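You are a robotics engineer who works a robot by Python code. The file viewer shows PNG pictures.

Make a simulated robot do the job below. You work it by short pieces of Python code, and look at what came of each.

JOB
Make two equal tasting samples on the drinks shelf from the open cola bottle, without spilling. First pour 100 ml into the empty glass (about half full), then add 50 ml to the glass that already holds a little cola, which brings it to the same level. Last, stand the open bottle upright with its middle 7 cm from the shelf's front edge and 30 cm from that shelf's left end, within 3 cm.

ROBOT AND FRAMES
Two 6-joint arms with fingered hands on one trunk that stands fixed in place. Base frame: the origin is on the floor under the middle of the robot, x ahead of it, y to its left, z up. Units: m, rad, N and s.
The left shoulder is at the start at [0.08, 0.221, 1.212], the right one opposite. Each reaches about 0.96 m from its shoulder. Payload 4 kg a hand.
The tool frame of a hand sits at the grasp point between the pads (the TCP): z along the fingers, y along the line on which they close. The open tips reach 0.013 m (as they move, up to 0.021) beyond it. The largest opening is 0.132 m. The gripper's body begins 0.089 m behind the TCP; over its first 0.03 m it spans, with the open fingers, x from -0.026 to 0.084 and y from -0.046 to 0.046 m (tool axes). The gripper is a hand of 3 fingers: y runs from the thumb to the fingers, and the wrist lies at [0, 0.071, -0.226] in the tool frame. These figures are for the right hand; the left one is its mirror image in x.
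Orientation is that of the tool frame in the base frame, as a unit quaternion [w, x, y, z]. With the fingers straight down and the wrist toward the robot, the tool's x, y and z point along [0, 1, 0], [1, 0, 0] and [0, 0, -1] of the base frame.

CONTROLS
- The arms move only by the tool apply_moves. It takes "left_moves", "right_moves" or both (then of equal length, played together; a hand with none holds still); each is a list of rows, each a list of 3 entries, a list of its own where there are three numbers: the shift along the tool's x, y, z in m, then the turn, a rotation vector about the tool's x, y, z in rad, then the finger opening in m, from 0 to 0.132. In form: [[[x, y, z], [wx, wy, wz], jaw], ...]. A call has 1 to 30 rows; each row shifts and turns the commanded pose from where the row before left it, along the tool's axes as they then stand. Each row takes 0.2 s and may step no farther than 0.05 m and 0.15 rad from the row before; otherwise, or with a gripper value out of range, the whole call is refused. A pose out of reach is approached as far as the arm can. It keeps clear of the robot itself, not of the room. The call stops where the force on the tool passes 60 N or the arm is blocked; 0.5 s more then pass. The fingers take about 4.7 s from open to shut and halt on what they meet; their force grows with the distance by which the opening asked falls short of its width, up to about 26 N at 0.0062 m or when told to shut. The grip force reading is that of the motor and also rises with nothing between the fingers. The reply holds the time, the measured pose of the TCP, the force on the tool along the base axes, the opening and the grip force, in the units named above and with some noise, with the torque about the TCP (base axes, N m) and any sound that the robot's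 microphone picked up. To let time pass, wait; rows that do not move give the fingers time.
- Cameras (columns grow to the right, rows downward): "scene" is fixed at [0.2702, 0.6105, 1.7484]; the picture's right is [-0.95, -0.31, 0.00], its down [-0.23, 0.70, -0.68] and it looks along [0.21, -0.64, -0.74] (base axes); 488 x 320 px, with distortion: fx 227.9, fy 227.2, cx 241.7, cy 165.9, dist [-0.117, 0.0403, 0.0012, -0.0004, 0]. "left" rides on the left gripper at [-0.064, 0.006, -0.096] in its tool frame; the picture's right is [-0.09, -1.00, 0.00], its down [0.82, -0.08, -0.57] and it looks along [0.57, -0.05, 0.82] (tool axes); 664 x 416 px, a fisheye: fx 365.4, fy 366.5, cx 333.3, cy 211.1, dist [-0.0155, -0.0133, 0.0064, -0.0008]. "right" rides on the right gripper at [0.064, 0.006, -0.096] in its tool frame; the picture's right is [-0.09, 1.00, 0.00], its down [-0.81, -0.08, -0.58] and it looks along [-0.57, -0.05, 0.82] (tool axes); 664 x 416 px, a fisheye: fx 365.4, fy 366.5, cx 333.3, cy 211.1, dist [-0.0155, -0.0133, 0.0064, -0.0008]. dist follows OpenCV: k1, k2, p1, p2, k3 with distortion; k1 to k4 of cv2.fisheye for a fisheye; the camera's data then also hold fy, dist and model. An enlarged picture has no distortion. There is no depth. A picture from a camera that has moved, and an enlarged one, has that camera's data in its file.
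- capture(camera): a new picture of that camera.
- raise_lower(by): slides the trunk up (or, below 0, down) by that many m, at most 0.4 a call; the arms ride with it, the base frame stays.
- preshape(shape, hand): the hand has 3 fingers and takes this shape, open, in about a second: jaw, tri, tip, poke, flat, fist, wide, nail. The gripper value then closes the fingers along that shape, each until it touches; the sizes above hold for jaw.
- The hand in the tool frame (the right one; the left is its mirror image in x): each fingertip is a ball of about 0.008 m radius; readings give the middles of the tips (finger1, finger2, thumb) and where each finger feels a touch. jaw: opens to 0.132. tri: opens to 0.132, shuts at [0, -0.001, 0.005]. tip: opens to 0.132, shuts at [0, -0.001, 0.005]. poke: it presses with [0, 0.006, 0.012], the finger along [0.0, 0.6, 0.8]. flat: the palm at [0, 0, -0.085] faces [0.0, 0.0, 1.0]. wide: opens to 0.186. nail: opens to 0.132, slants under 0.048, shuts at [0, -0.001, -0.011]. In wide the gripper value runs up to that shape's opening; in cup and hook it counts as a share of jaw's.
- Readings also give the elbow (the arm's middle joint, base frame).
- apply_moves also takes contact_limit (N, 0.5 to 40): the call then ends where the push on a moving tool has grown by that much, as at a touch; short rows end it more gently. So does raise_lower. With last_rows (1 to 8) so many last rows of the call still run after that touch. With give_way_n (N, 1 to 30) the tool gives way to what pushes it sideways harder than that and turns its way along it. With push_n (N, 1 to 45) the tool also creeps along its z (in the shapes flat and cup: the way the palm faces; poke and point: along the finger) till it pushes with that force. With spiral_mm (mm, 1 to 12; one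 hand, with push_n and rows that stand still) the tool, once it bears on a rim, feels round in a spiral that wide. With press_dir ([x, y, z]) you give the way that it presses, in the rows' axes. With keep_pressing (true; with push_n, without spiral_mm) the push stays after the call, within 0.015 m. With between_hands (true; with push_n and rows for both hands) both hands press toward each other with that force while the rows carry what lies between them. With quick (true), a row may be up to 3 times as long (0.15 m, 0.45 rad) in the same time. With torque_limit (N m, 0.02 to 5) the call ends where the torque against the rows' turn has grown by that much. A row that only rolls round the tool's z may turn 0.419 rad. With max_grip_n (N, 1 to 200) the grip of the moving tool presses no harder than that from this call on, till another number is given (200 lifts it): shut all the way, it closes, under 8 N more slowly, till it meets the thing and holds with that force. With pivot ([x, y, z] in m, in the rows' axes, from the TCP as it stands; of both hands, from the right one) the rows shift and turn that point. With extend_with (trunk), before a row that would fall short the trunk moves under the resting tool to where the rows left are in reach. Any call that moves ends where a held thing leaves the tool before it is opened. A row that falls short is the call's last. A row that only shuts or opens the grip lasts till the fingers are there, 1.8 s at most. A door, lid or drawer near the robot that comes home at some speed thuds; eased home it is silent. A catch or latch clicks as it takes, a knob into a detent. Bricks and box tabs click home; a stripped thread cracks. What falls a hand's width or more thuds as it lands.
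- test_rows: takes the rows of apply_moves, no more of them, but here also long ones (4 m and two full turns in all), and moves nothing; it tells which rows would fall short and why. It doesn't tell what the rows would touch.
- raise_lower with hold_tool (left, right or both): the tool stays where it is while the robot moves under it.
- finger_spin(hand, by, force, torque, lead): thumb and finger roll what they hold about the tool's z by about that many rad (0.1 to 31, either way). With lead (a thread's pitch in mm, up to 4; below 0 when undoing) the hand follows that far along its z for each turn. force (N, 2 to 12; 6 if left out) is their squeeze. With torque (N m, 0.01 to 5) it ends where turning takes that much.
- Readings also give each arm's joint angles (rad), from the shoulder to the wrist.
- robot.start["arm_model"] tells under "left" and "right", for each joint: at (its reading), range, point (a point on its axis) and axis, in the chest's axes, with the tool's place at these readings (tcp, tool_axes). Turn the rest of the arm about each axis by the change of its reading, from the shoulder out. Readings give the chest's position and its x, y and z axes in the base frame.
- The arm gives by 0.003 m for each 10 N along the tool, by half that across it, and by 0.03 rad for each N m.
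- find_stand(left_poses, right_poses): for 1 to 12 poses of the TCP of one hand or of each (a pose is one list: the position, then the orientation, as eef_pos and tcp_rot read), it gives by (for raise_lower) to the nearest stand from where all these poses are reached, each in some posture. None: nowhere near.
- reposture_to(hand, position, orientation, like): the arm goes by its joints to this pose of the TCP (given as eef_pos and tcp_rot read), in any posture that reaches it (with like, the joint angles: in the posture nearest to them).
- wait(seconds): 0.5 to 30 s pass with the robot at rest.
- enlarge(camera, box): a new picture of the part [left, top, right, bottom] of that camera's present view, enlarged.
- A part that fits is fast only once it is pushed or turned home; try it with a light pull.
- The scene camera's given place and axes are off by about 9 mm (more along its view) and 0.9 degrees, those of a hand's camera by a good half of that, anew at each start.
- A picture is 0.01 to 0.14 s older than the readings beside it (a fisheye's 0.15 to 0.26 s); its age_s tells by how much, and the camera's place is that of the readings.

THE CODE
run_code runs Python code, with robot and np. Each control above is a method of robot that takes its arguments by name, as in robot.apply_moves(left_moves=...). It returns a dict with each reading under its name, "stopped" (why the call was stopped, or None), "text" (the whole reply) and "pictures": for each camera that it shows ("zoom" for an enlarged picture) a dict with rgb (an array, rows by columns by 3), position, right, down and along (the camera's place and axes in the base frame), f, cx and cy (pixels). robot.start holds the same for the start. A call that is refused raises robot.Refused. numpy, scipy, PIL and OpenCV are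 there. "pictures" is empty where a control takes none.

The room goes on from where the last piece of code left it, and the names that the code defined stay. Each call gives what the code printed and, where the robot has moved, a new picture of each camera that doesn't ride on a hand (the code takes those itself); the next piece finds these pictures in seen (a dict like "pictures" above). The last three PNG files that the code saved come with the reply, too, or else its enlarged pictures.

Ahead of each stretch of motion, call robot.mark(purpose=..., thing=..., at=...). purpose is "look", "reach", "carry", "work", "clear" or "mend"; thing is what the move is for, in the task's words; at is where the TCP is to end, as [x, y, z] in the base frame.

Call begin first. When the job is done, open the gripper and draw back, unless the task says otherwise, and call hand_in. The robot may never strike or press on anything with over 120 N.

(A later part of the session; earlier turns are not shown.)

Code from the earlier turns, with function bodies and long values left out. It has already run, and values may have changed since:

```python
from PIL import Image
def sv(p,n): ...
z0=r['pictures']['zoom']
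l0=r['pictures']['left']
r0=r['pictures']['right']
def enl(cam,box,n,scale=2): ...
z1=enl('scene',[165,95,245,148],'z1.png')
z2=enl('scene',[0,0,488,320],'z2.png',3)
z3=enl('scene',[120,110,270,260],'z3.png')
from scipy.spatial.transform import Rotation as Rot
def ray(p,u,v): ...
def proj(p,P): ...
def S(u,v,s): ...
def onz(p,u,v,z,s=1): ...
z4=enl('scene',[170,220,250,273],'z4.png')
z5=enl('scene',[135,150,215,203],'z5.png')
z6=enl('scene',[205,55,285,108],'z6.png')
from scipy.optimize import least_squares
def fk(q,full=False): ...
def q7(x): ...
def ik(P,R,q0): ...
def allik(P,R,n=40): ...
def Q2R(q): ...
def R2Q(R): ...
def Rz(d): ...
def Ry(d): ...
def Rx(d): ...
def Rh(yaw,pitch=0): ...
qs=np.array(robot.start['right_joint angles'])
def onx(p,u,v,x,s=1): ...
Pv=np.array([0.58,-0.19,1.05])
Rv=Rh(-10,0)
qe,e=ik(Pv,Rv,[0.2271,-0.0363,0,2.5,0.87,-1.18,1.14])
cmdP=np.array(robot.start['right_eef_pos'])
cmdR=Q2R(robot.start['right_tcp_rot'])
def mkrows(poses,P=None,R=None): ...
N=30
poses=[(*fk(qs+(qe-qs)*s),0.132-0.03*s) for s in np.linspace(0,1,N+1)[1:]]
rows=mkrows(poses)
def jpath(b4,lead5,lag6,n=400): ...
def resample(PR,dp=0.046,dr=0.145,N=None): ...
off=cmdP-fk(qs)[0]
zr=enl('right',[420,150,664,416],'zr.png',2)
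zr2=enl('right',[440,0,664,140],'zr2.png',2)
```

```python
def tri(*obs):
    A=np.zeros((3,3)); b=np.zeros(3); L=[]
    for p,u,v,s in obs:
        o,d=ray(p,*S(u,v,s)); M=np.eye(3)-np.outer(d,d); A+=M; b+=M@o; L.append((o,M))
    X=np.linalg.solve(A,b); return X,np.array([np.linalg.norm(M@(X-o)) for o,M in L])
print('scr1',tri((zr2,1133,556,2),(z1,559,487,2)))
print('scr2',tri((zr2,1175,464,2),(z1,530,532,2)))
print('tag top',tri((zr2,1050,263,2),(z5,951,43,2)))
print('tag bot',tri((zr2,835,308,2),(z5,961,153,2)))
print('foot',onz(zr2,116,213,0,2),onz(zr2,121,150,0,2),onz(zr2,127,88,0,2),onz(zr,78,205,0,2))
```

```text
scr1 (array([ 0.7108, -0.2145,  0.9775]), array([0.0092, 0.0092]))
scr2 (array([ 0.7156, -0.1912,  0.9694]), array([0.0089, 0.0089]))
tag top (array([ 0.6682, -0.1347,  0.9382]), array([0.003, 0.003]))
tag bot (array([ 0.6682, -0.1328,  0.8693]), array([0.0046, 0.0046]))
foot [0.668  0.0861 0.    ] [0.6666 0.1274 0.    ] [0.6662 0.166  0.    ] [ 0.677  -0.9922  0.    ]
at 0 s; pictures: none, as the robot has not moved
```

```python
Pv=np.array([0.585,-0.135,1.08]); Rv=Rh(-10,0)
qe,e=ik(Pv,Rv,[0.2271,-0.0363,0,2.5,0.87,-1.18,1.14]); print(qe,e)
for prm in ((0.3,0.25,0.25),):
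    Q=jpath(*prm,n=2000); F=[fk(q,True) for q in Q]
    PR=[(f[0]+off*(1-i/1999),f[1]) for i,f in enumerate(F)]
    ps,c=resample(PR,N=30)
    box=np.array([[x,y,z] for x in(-.028,.028) for y in (-.084,.082) for z in (-.06,.013)]+[[.09,0,-.08]])
    print(prm,round(c,1),'max x hand',max((p+box@r.T)[:,0].max() for p,r in ps).round(3),'wrist',max(f[2][5,0] for f in F).round(3))
    poses=[(p,r,0.132-0.001*(i+1)) for i,(p,r) in enumerate(ps)]
    rows=mkrows(poses); print(max(np.linalg.norm(r[0]) for r in rows),max(np.linalg.norm(r[1]) for r in rows))
    print('  ',robot.test_rows(right_moves=rows)['text'][:260])
```

```text
[-0.2035 -0.0112  0.      2.4783  0.4015 -0.9363  1.3244] 5.167116736035078e-11
(0.3, 0.25, 0.25) 29.7 max x hand 0.64 wrist 0.495
0.045010616867744976 0.14509626182038748
   every row is in reach
right fingertips at the last pose, as now bent (base frame): [[0.577, -0.21, 1.092], [0.577, -0.21, 1.068], [0.602, -0.063, 1.08]]
at 0 s; pictures: scene
```

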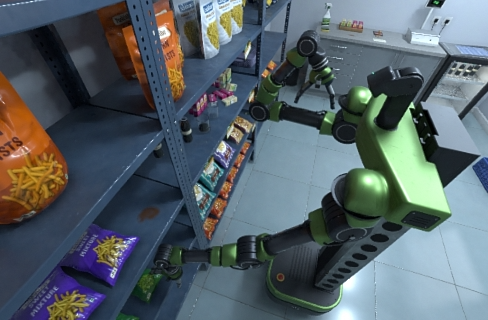

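```python
Pv=np.array([0.575,-0.133,1.08]); Rv=Rh(-10,0)
qe,e=ik(Pv,Rv,qe); print(qe,e)
Q=jpath(0.3,0.25,0.25,n=2000); s=np.linspace(0,1,2000); Q[:,3]+=0.05*s**4*(1-s)/0.082
F=[fk(q,True) for q in Q]
PR=[(f[0]+off*(1-i/1999),f[1]) for i,f in enumerate(F)]
ps,c=resample(PR,N=30)
mx=max((p+box@r.T)[:,0].max() for p,r in ps); print(c,mx,Q[:,3].max())
poses=[(p,r,0.132-0.001*(i+1)) for i,(p,r) in enumerate(ps)]
rows=mkrows(poses)
t=robot.test_rows(right_moves=rows)['text']; print(t)
def show(r):
    print('stopped',r['stopped'],'t',r['time'])
    P=np.array(r['right_eef_pos']); R=Q2R(r['right_tcp_rot'])
    print(' pos',P,'err',P-cmdP,'roterr',Rot.from_matrix(R@cmdR.T).as_rotvec())
    print(' F',r['right_force'],'T',r['right_torque'],'open',r['right_opening'],'grip',r['right_grip_force'],'q',r['right_joint angles'],'chest',r['chest position'])
    for k in r:
        if k not in robot.start: print(' ',k,r[k])
def go(poses,**kw):
    global cmdP,cmdR,last
    last=robot.apply_moves(right_moves=mkrows(poses),**kw)
    if last['stopped'] is None: cmdP,cmdR=poses[-1][0].copy(),Rot.from_matrix(poses[-1][1]).as_matrix()
    else: cmdP,cmdR=np.array(last['right_eef_pos']),Q2R(last['right_tcp_rot'])
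    return last
if t.startswith('every') and mx<0.635:
    robot.mark(purpose='reach',thing='open cola bottle',at=[float(v) for v in Pv])
    r=go(poses); show(r); print(r['text'])
    r1=robot.capture(camera='right')['pictures']['right']; Image.fromarray(r1['rgb']).resize((1328,832),Image.LANCZOS).save('r1.png')
```

```text
[-0.2184 -0.0343  0.      2.5042  0.3828 -0.9354  1.3364] 2.6372987796847364e-11
29.73593597129906 0.6168917105467525 2.5143746798465942
every row is in reach
right fingertips at the last pose, as now bent (base frame): [[0.566, -0.208, 1.092], [0.566, -0.208, 1.068], [0.591, -0.061, 1.08]]
stopped None t 7.6
 pos [ 0.5728 -0.1346  1.0806] err [-0.0022 -0.0016  0.0006] roterr [-0.0043 -0.001   0.0032]
 F [-0.2, -0.3, 0.3] T [-0.03, 0.02, -0.01] open 0.1031 grip 0.0 q [-0.213, -0.044, 0.0, 2.519, 0.391, -0.939, 1.33] chest [0.0025, 0.0006, 1.2115]
  right joints allow a turn about the tool's z of [0.873, -5.061]
time: 7.6
left_eef_pos: [0.6891, 0.4424, 0.6369]
left_tcp_rot: [0.104, 0.685, 0.686, 0.223]
left_force: [-1.4, -0.5, -0.2]
left_torque: [-0.01, 0.0, 0.01]
left_opening: 0.1319
left_grip_force: 0.1
left_shape: jaw
left_fingertips: [[-0.0126, 0.0745, 0.0047], [0.0124, 0.0735, 0.0054], [0.0002, -0.0755, 0.0036]]
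left_joint angles: [0.311, 0.66, 0.0, 0.817, -0.215, -1.651, -0.25]
left_elbow: [0.3281, 0.2993, 0.9396]
right_eef_pos: [0.5728, -0.1346, 1.0806]
right_tcp_rot: [0.062, 0.704, -0.059, 0.705]
right_force: [-0.2, -0.3, 0.3]
right_torque: [-0.03, 0.02, -0.01]
right_opening: 0.1031
right_grip_force: 0.0
right_shape: jaw
right_fingertips: [[0.0119, 0.059, 0.0052], [-0.0122, 0.0601, 0.0052], [0.0003, -0.0606, 0.0039]]
right_joint angles: [-0.213, -0.044, 0.0, 2.519, 0.391, -0.939, 1.33]
right_elbow: [0.1009, -0.2157, 0.8341]
right joints allow a turn about the tool's z of: [0.873, -5.061]
trunk travel left (down, up): [-0.464, 0.376]
chest position: [0.0025, 0.0006, 1.2115]
chest axes: [[1.0, 0.0, -0.0025], [0.0, 1.0, -0.0006], [0.0025, 0.0006, 1.0]]
at 8 s; pictures: scene, r1.png
```

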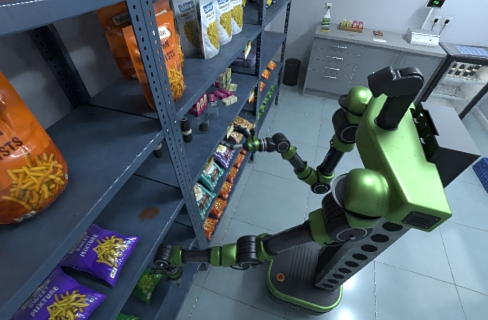

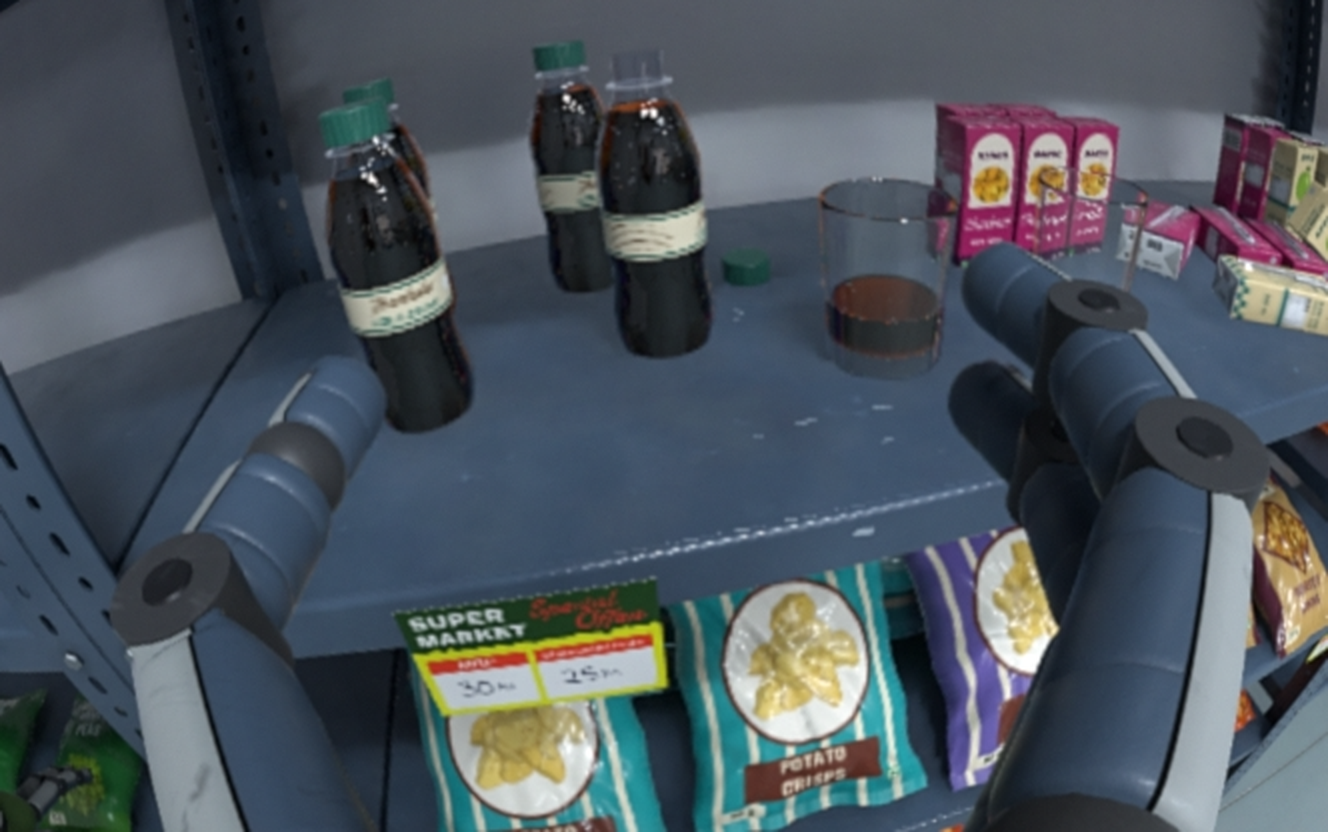

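```python
r1=robot.capture(camera='right')['pictures']['right']
a1=enl('right',[245,15,415,185],'a1.png',2)
a2=enl('right',[385,75,505,195],'a2.png',2)
a3=enl('right',[490,60,600,170],'a3.png',2)
for p in (r1,a1,a2,a3): print(p['position'],p['along'],p['right'])
```

```text
a1.png {'f': 1229.3, 'cx': 345.1, 'cy': 751.7} (664, 664, 3)
a2.png {'f': 1668.0, 'cx': -237.9, 'cy': 725.0} (664, 664, 3)
a3.png {'f': 1243.7, 'cx': -573.6, 'cy': 756.4} (664, 664, 3)
[ 0.479  -0.1227  1.1434] [ 0.8157 -0.0891 -0.5716] [-0.1706 -0.9812 -0.0906]
[ 0.479  -0.1227  1.1434] [ 0.8157 -0.0891 -0.5716] [-0.1706 -0.9812 -0.0906]
[ 0.479  -0.1227  1.1434] [ 0.8157 -0.0891 -0.5716] [-0.1706 -0.9812 -0.0906]
[ 0.479  -0.1227  1.1434] [ 0.8157 -0.0891 -0.5716] [-0.1706 -0.9812 -0.0906]
at 8 s; pictures: a1.png, a2.png, a3.png
```

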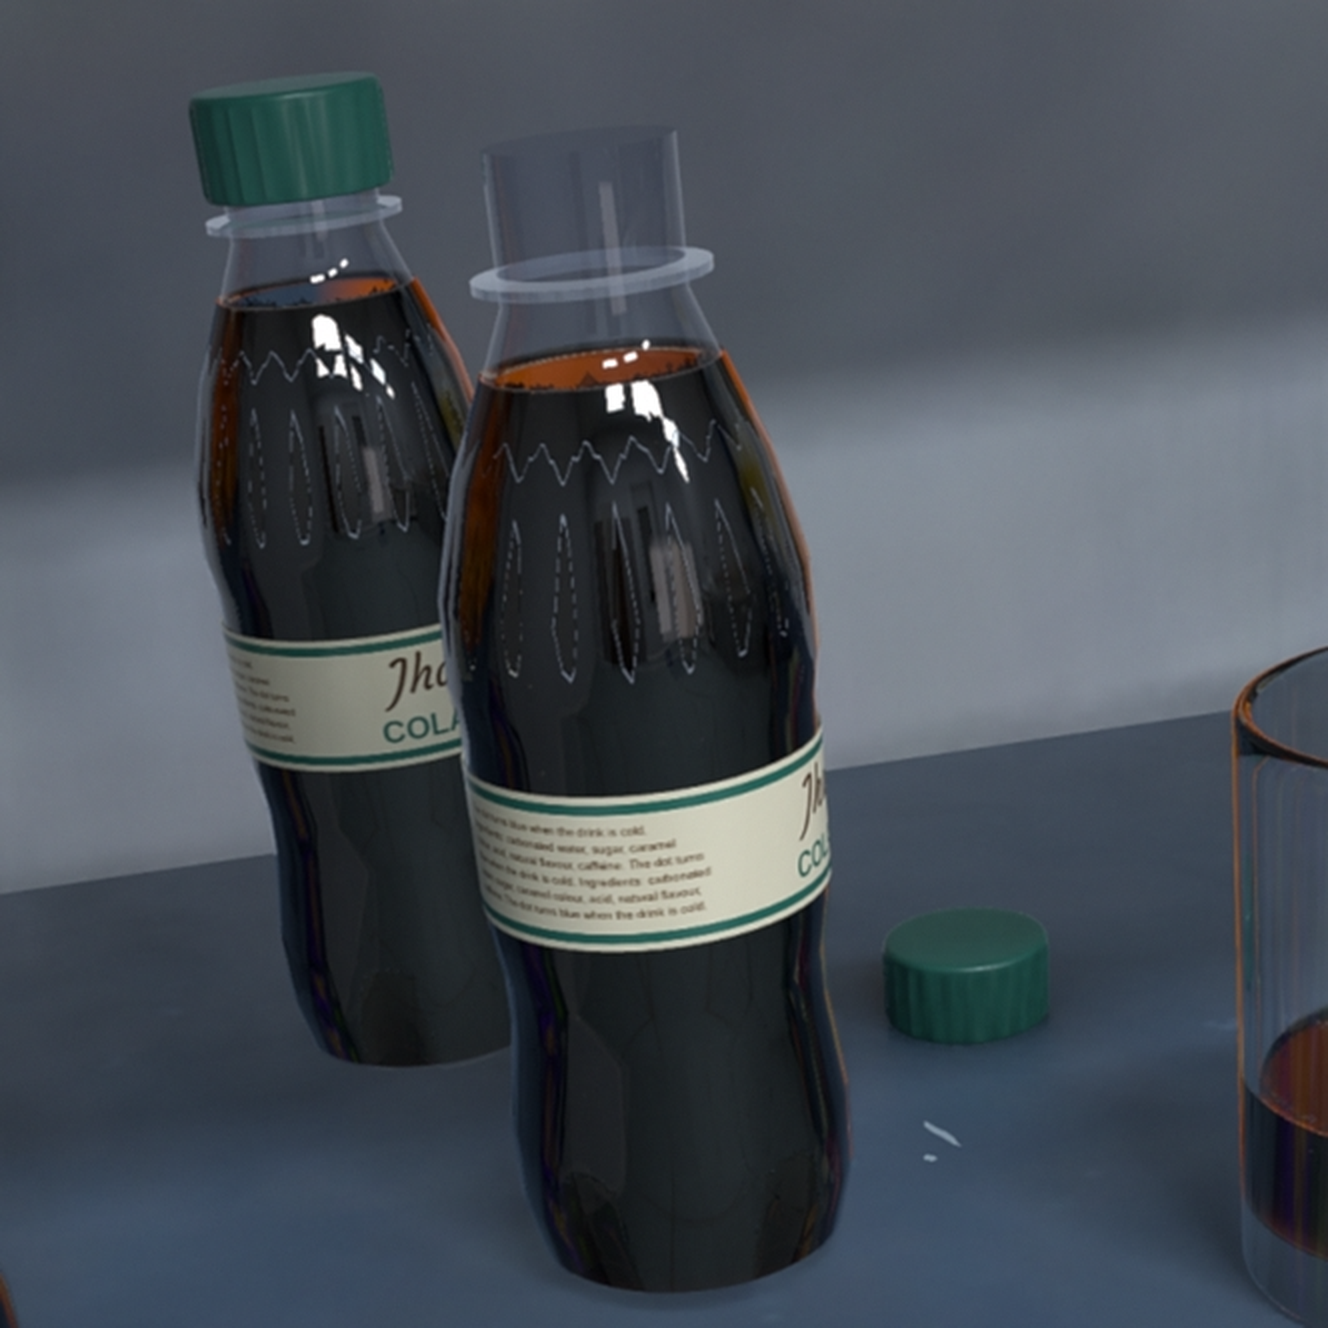

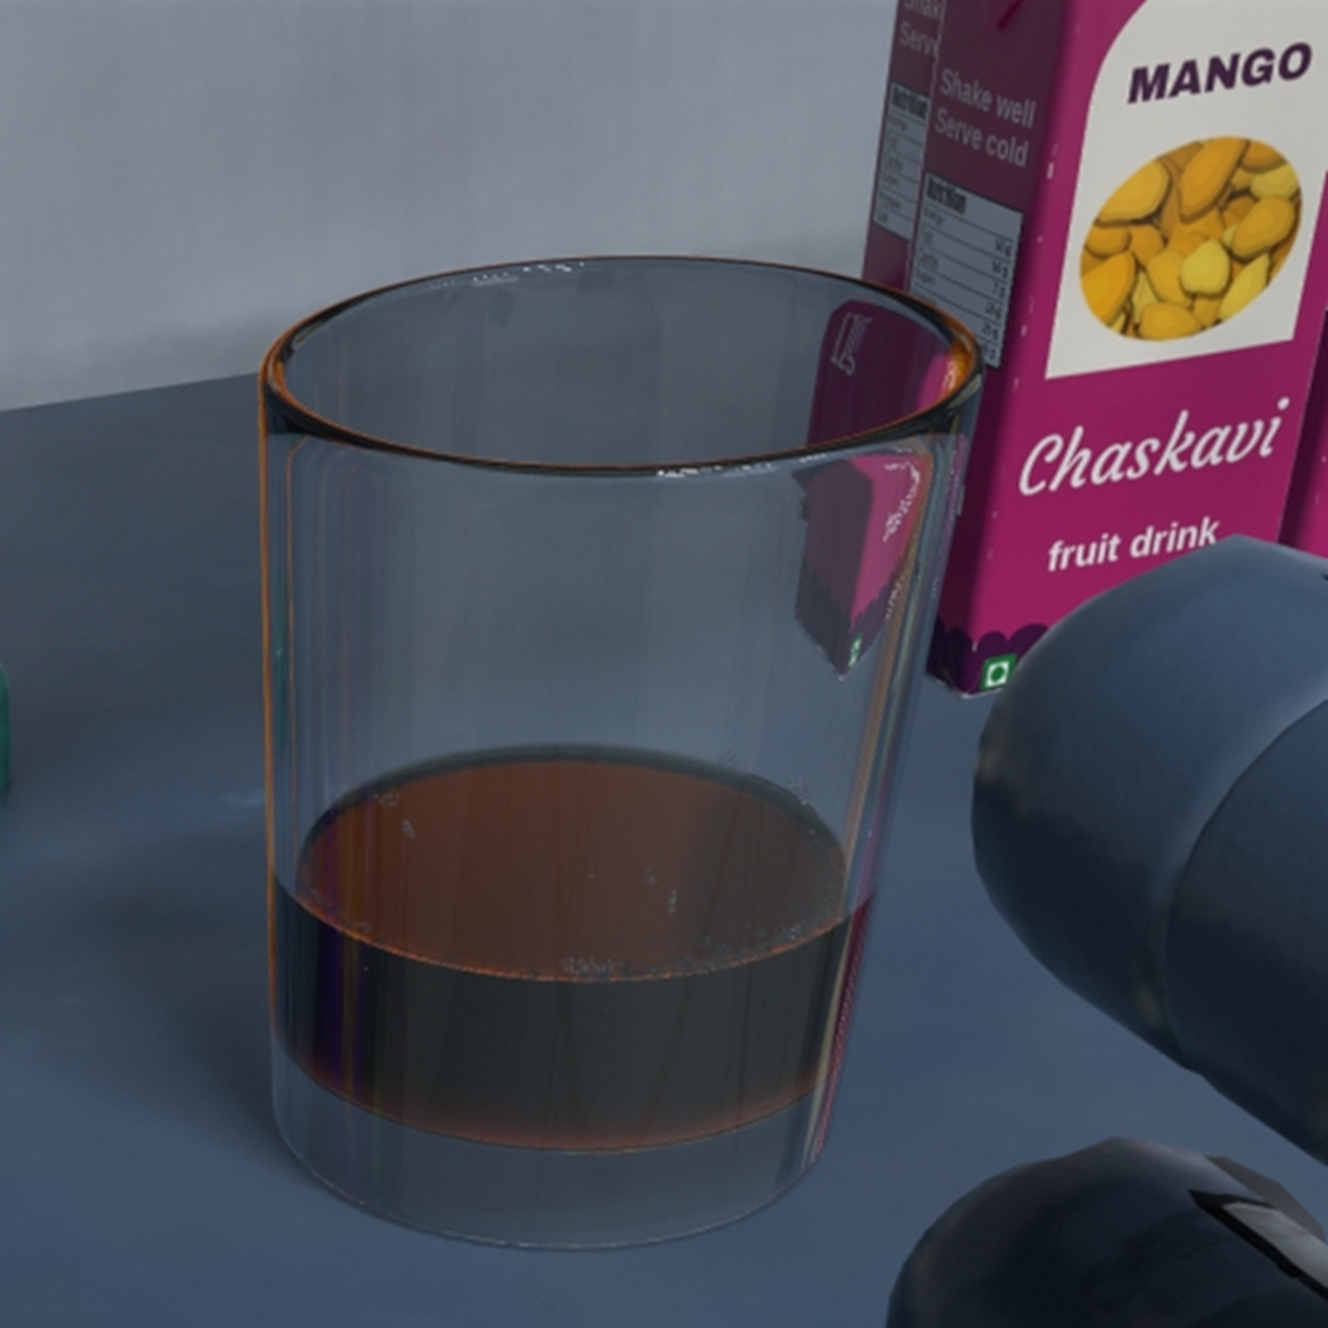

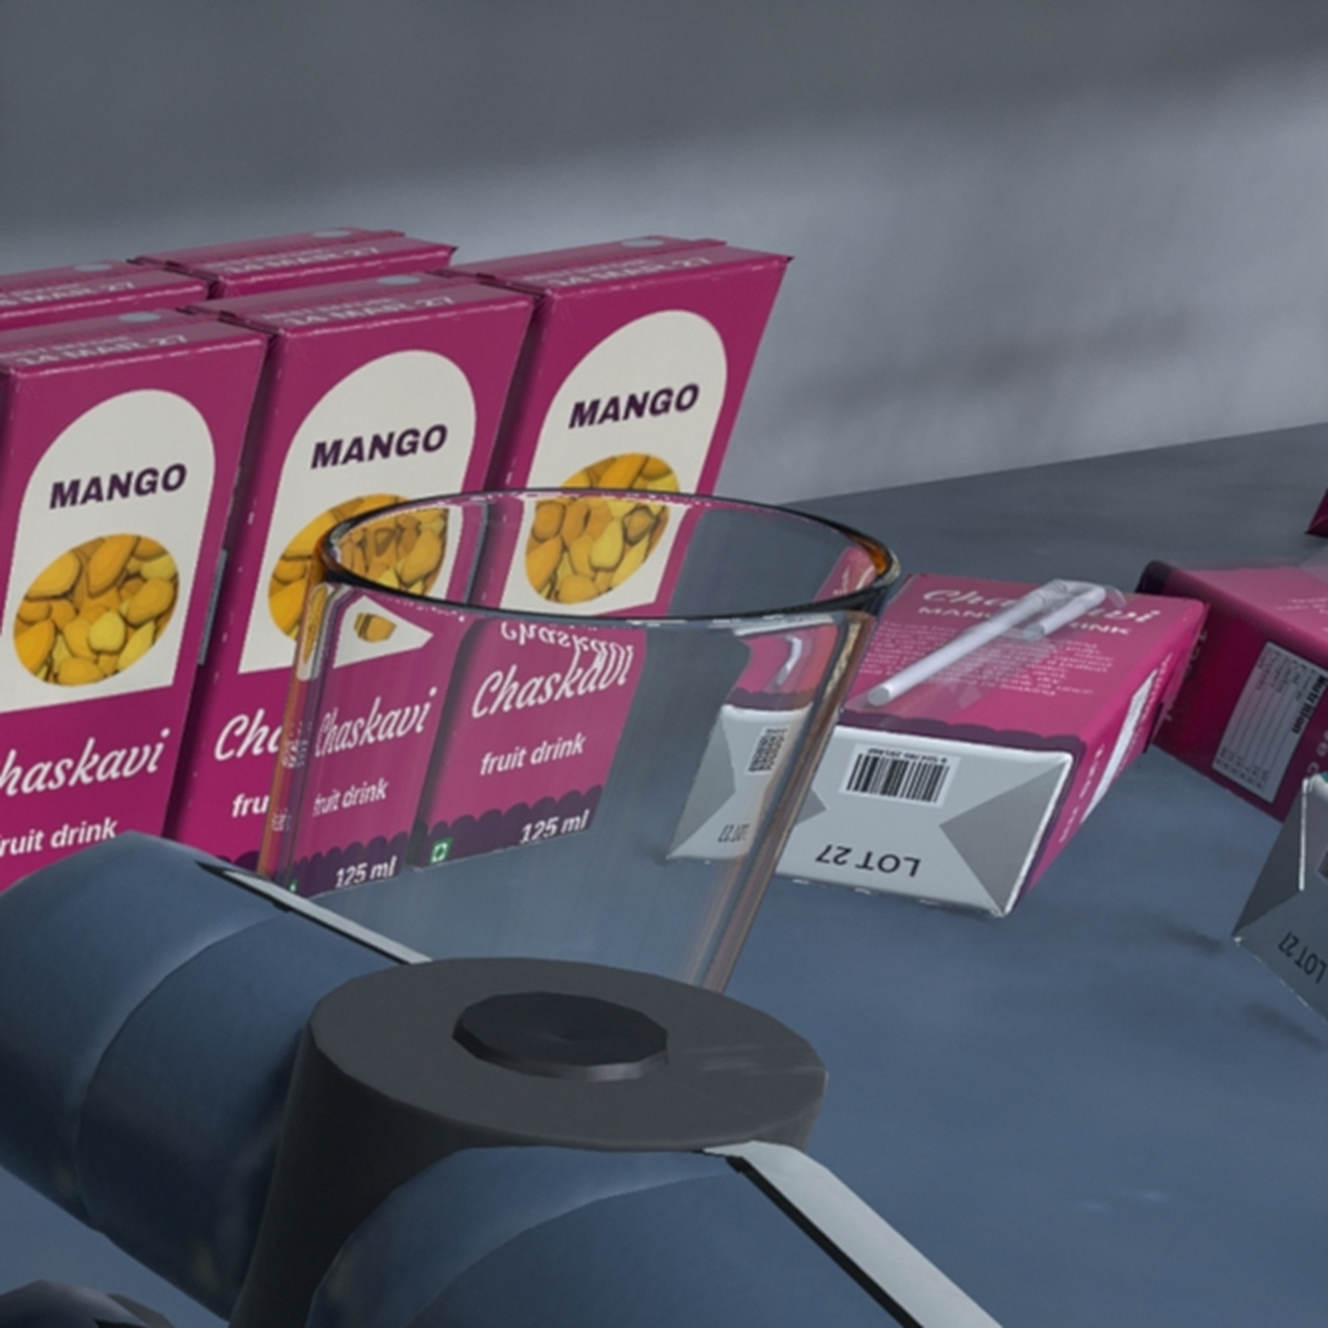

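```python
a4=enl('right',[350,170,470,290],'a4.png',2)
a5=enl('right',[185,240,345,400],'a5.png',2)
z7=enl('scene',[200,115,280,168],'z7.png',3)
```

```text
a4.png {'f': 1869.4, 'cx': -85.4, 'cy': 227.1} (664, 664, 3)
a5.png {'f': 1245.8, 'cx': 610.1, 'cy': -98.6} (664, 664, 3)
z7.png {'f': 1362.1, 'cx': 254.0, 'cy': 308.4} (321, 488, 3)
at 8 s; pictures: a4.png, a5.png, z7.png
```

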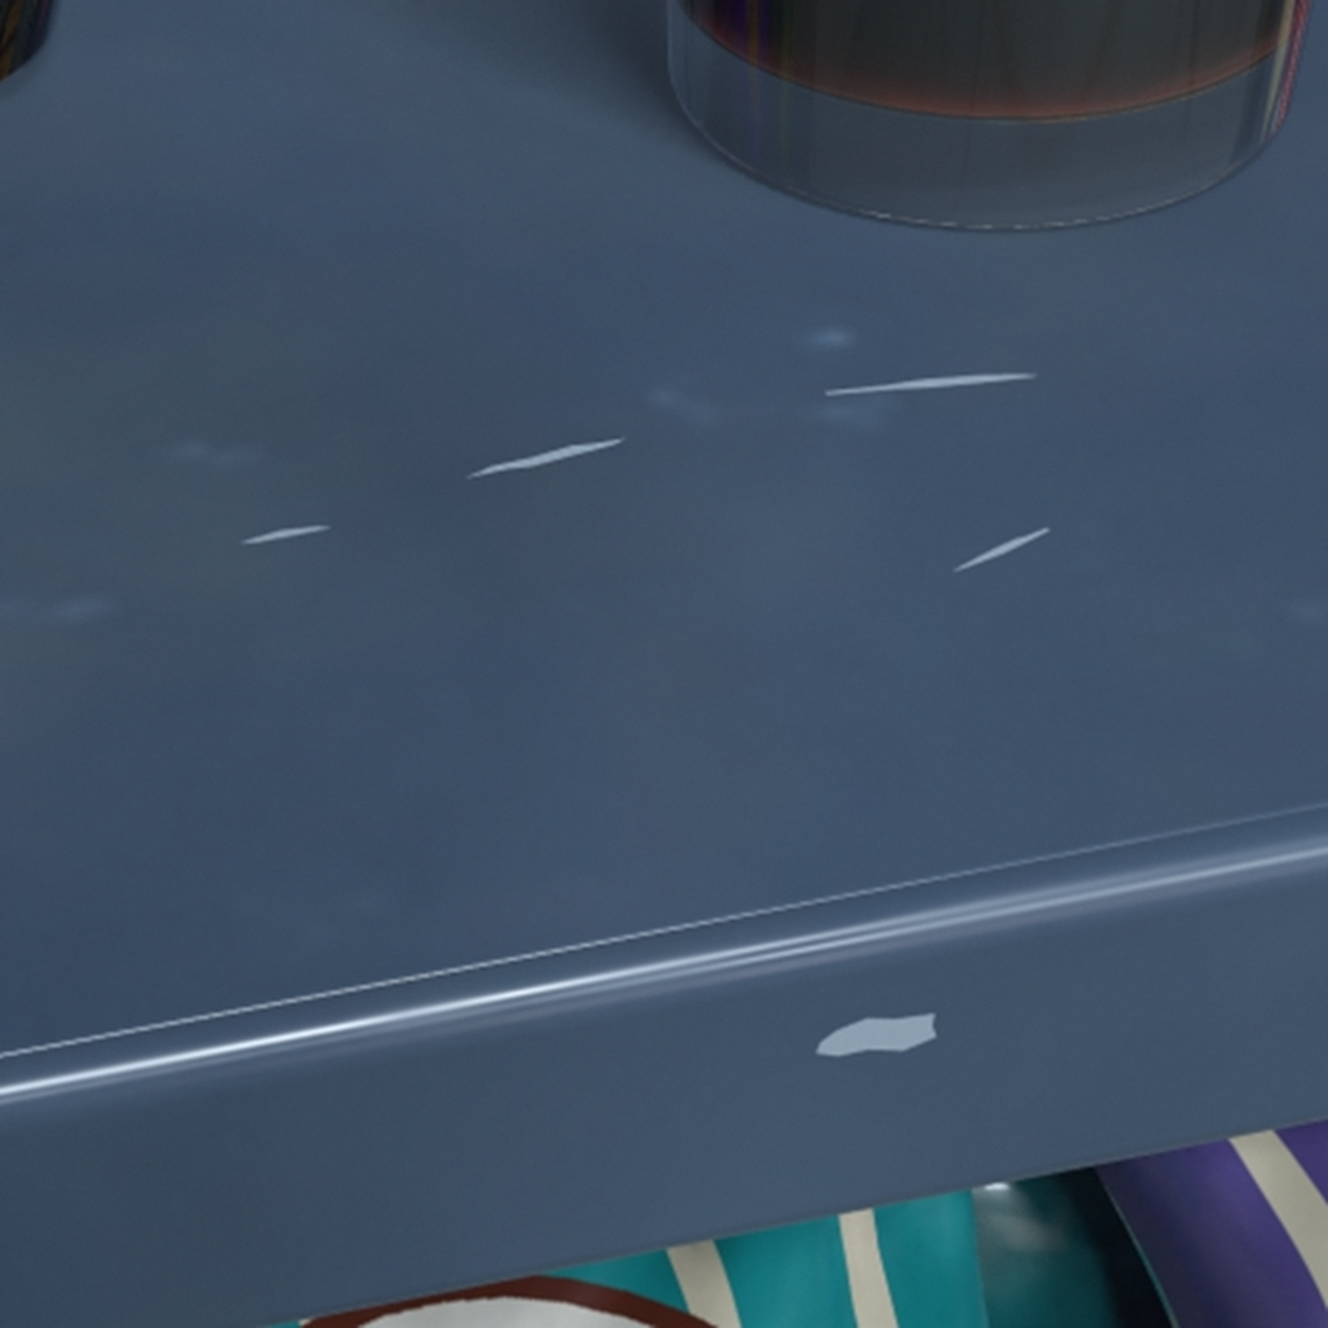

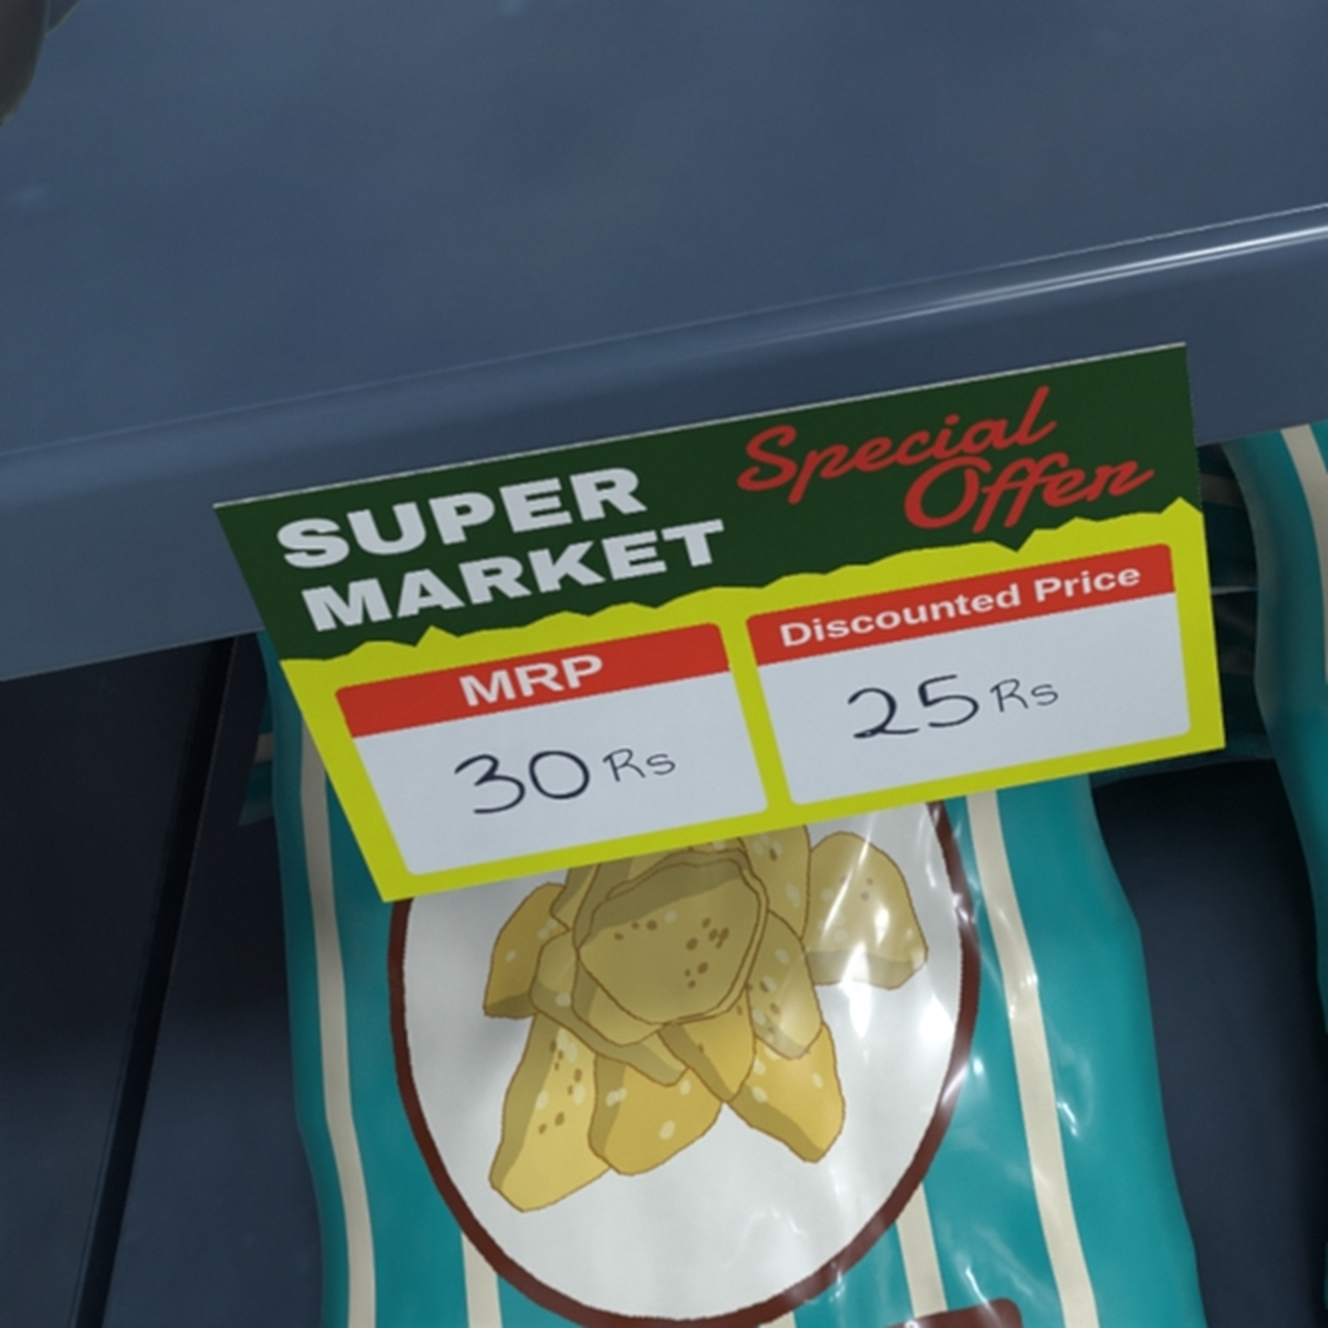

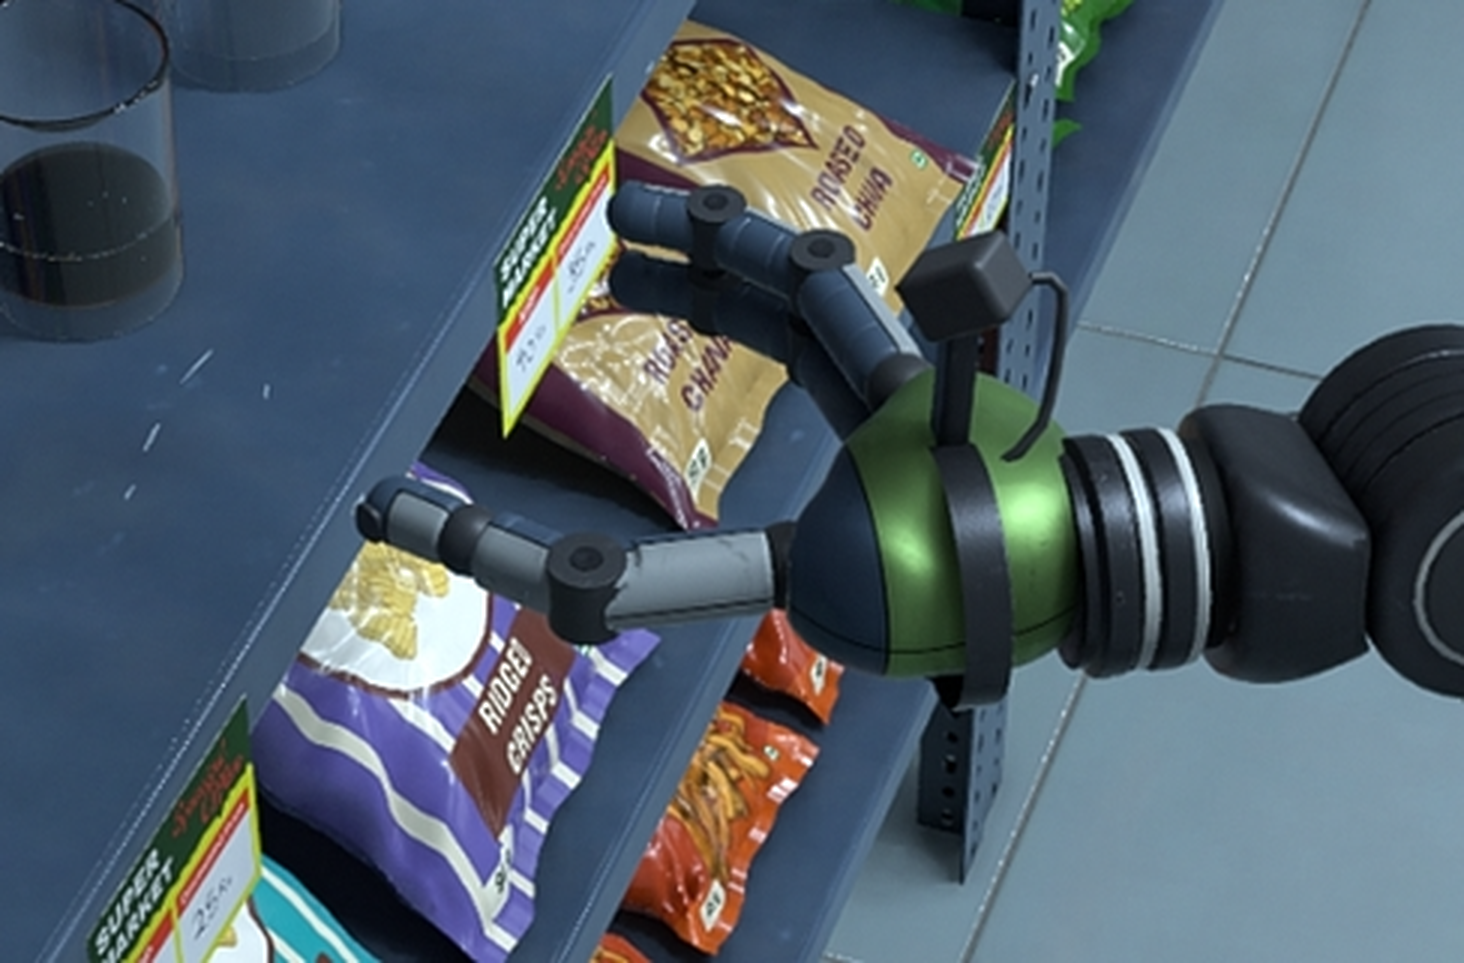

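```python
a6=enl('right',[0,130,170,360],'a6.png',2)
z8=enl('scene',[178,100,242,142],'z8.png',3)
```

```text
a6.png {'f': 653.6, 'cx': 979.5, 'cy': 223.5} (664, 664, 3)
z8.png {'f': 1683.4, 'cx': 482.8, 'cy': 498.0} (321, 488, 3)
at 8 s; pictures: a6.png, z8.png
```

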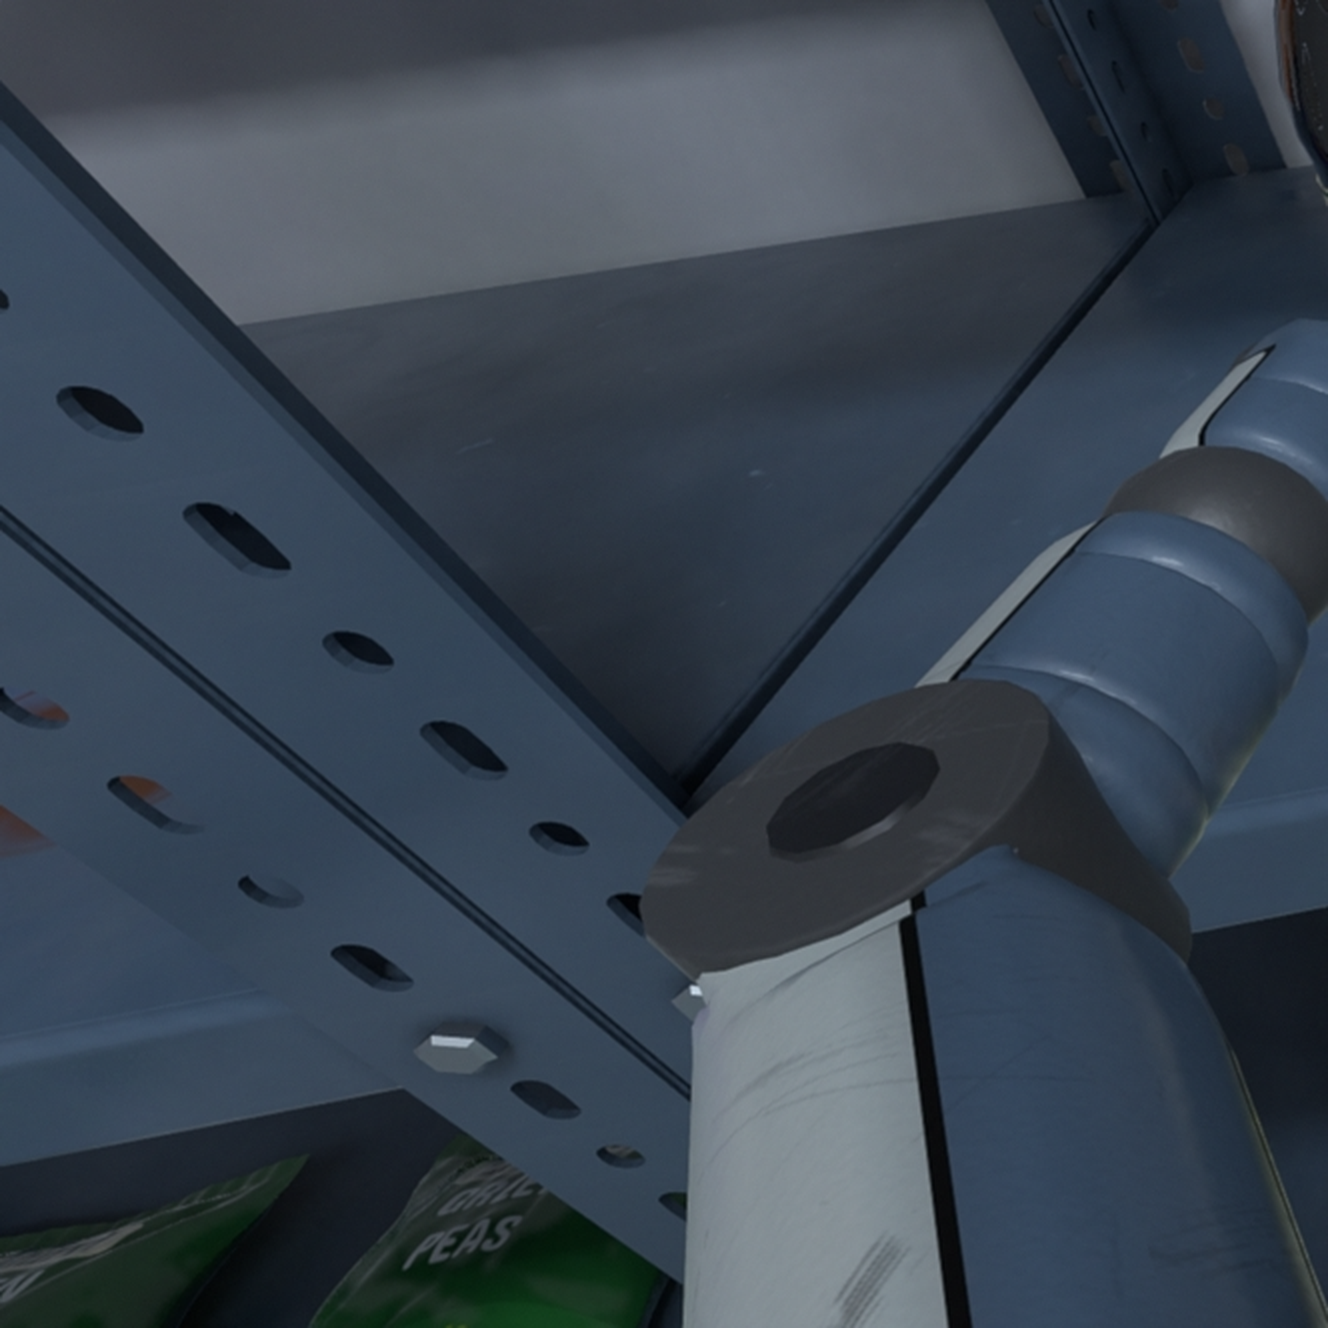

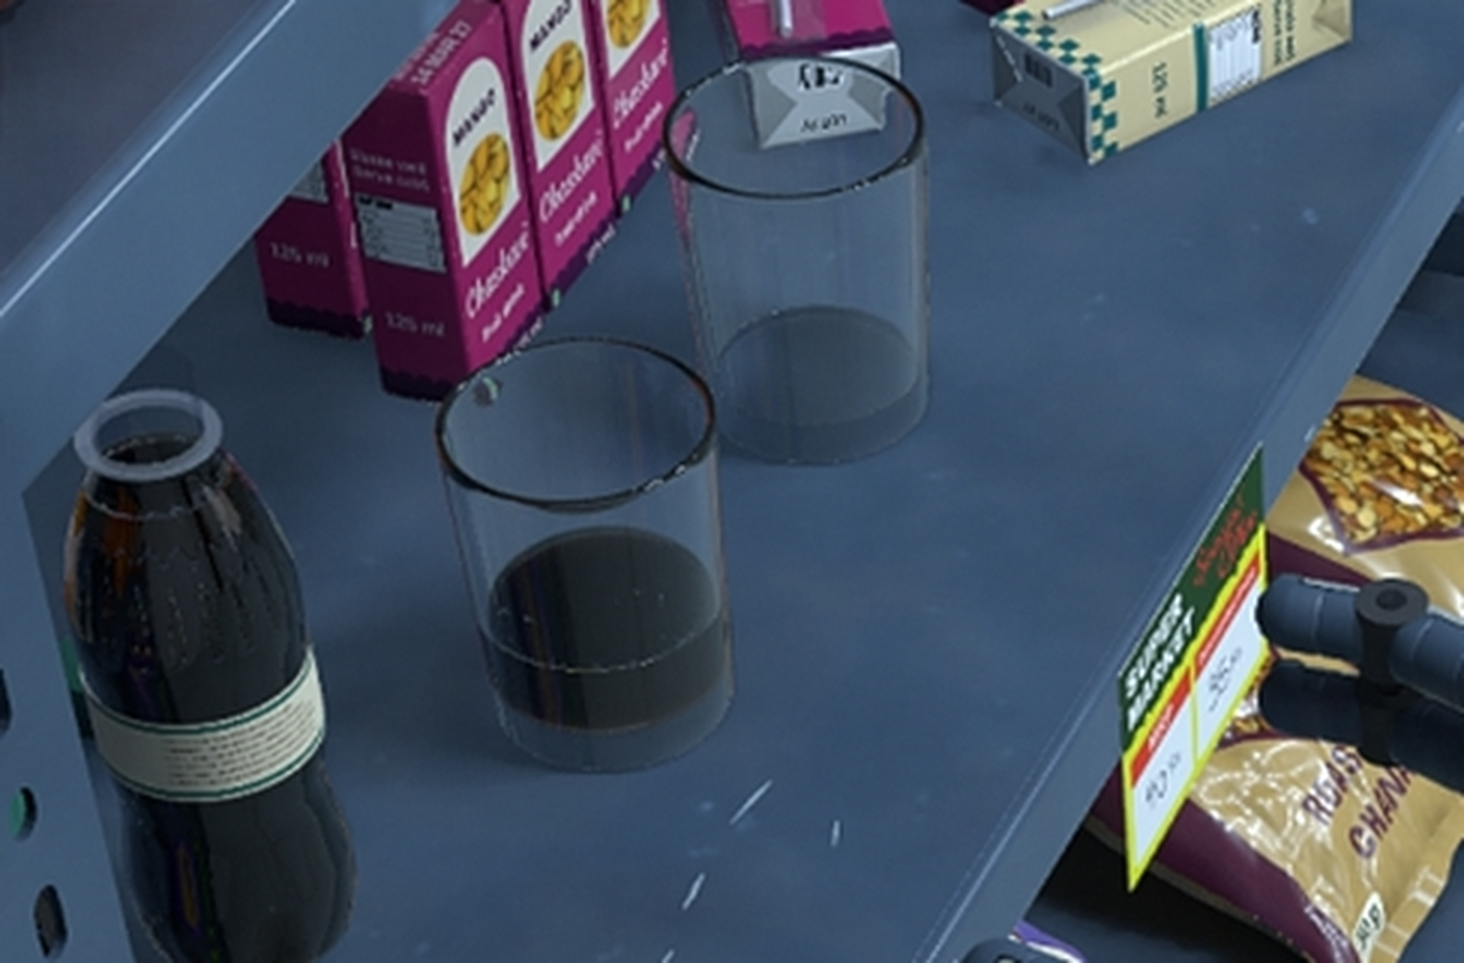

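```python
for p in (z0,z1,z2,z3,z4,z5,z6,z7,z8): p['st']='S'
for p in (r0,zr,zr2): p['st']='H0'
for p in (r1,a1,a2,a3,a4,a5,a6): p['st']='H1'
P1=np.array(last['right_eef_pos']); R1=Q2R(last['right_tcp_rot']); tips1=np.array(last['right_fingertips'])
PTS={
'scrA':([(a4,286,535,2),(z7,130,491,3),(zr2,1175,464,2)],'zs'),
'scrB':([(a4,546,458,2),(z7,151,437,3),(z8,693,891,3),(zr2,1133,556,2)],'zs'),
'scrC':([(a4,931,384,2),(z7,196,366,3),(z8,751,803,3)],'zs'),
'scrD':([(a4,1002,549,2),(z7,266,391,3),(z8,835,833,3)],'zs'),
'chip':([(a4,877,1035,2),(zr2,893,595,2)],None),
'tTR':([(a5,1185,345,2),(zr2,1050,263,2),(z7,246,697,3)],None),
'tBR':([(a5,1224,746,2),(zr2,835,308,2),(z7,261,862,3)],None),
'tTL':([(a5,215,505,2),(z5,847,211,2)],None),
'tBL':([(a5,384,902,2),(z5,864,318,2)],None),
'bolt':([(a6,455,1053,2),(z5,643,571,2)],None),
'footL':([(zr2,127,88,2),(z4,459,591,2)],0.),
'footF':([(zr,78,205,2),(z7,962,883,3)],0.),
'cream':([(a3,1237,938,2),(z8,996,101,3)],None),
'ring':([(a1,591,274,2),(z8,148,435,3)],None),
}
KNOWN=[(z7,636,211,3,P1+R1@tips1[0]),(z7,636,280,3,P1+R1@tips1[1]),(z7,388,508,3,P1+R1@tips1[2])]
CIR={'G1':[(a2,u,v,2) for u,v in ((260,380),(620,256),(982,365),(660,477),(400,286),(850,281),(400,450),(880,446))]+[(z8,u,v,3) for u,v in ((435,432),(580,337),(717,415),(572,506))],
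'G2':[(a3,u,v,2) for u,v in ((314,555),(570,487),(901,568),(660,620),(420,500),(780,508),(450,605),(820,608))]+[(z8,u,v,3) for u,v in ((664,135),(795,54),(925,118),(795,199))]}
STN=['H0','H1']
def corr(p,C):
    A=np.stack([p['right'],p['down'],p['along']],1); e=C['S'] if p['st']=='S' else C['M']+C.get(p['st'],0)
    A2=A@Rot.from_rotvec(e[3:]).as_matrix(); q=dict(p); q['position']=np.array(p['position'])+A@e[:3]; q['right'],q['down'],q['along']=A2.T; return q
ang=np.linspace(0,2*np.pi,720)
def circ(x,y,z,r): return np.stack([x+r*np.cos(ang),y+r*np.sin(ang),z+0*ang],1)
def dpoly(c,uv):
    i=int(np.argmin(((c[:-1]-uv)**2).sum(1))); t=c[i+1]-c[i]; t/=np.linalg.norm(t); d=uv-c[i]; return t[0]*d[1]-t[1]*d[0]
def BA():
    names=list(PTS); cams=['S','M']+STN; nc=6*len(cams)
    x0=np.r_[np.zeros(nc),0.955,0.785,-0.285,0.785,-0.42,1.04,0.033,np.concatenate([tri(*PTS[n][0])[0] for n in names])]
    def un(x): return {c:x[6*i:6*i+6] for i,c in enumerate(cams)},x[nc:nc+7],dict(zip(names,x[nc+7:].reshape(-1,3)))
    def f(x):
        C,g,X=un(x); res=[]; cache={}
        def cp(p):
            if id(p) not in cache: cache[id(p)]=corr(p,C)
            return cache[id(p)]
        for n in names:
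            for p,u,v,s in PTS[n][0]: res+=list((proj(cp(p),X[n])[0]-S(u,v,s))/(0.6 if p['st']=='S' else 1.0))
            z=PTS[n][1]
            if z is not None: res.append((X[n][2]-(g[0] if z=='zs' else z))/(0.0002 if z=='zs' else .003))
        for p,u,v,s,P in KNOWN: res+=list((proj(cp(p),P)[0]-S(u,v,s))/2.)
        for k,n in enumerate(('G1','G2')):
            c=circ(g[1+2*k],g[2+2*k],g[5],g[6]); pc={}
            for p,u,v,s in CIR[n]:
                if id(p) not in pc: pc[id(p)]=proj(cp(p),c)
                res.append(dpoly(pc[id(p)],np.array(S(u,v,s)))/(0.8 if p['st']=='S' else 1.5))
        res+=list(C['S']/[.006,.006,.01,.01,.01,.01])+list(C['M']/[.004,.004,.005,.006,.006,.006])
        for h in STN: res+=list(C[h]/[.001,.001,.001,.003,.003,.003])
        return np.array(res)
    s=least_squares(f,x0,x_scale=0.01,loss='soft_l1'); r=f(s.x); print('rms',np.sqrt((r**2).mean()),'max',abs(r).max(),abs(r).argmax())
    return un(s.x)
C,g,X=BA()
for k in C: print(k,C[k])
print(g)
for k in X: print(k,X[k])
```

```text
rms 0.8807409986534983 max 6.6715152795686805 49
S [ 0.0051 -0.0046 -0.0084 -0.0053  0.0011 -0.0211]
M [ 0.0024  0.0033 -0.0038  0.0037 -0.0066 -0.001 ]
H0 [-0.0002 -0.0003 -0.0001  0.0006 -0.001  -0.0004]
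H1 [ 0.0003  0.0006 -0.      0.0002 -0.0002  0.0002]
[ 0.9508  0.7797 -0.2731  0.7832 -0.4073  1.0351  0.0335]
scrA [ 0.7258 -0.1883  0.9509]
scrB [ 0.7302 -0.2129  0.9508]
scrC [ 0.7311 -0.2483  0.9508]
scrD [ 0.7068 -0.2442  0.9509]
chip [ 0.6664 -0.2176  0.9398]
tTR [ 0.6653 -0.1331  0.9386]
tBR [ 0.6639 -0.1307  0.8687]
tTL [ 0.6655 -0.0293  0.9421]
tBL [ 0.6642 -0.0272  0.8714]
bolt [0.6604 0.155  0.9341]
footL [0.6622 0.1715 0.0006]
footF [ 0.6647 -0.9849 -0.    ]
cream [ 0.7934 -0.5562  0.9521]
ring [ 0.824  -0.1653  1.0929]
at 8 s; pictures: none, as the robot has not moved
```

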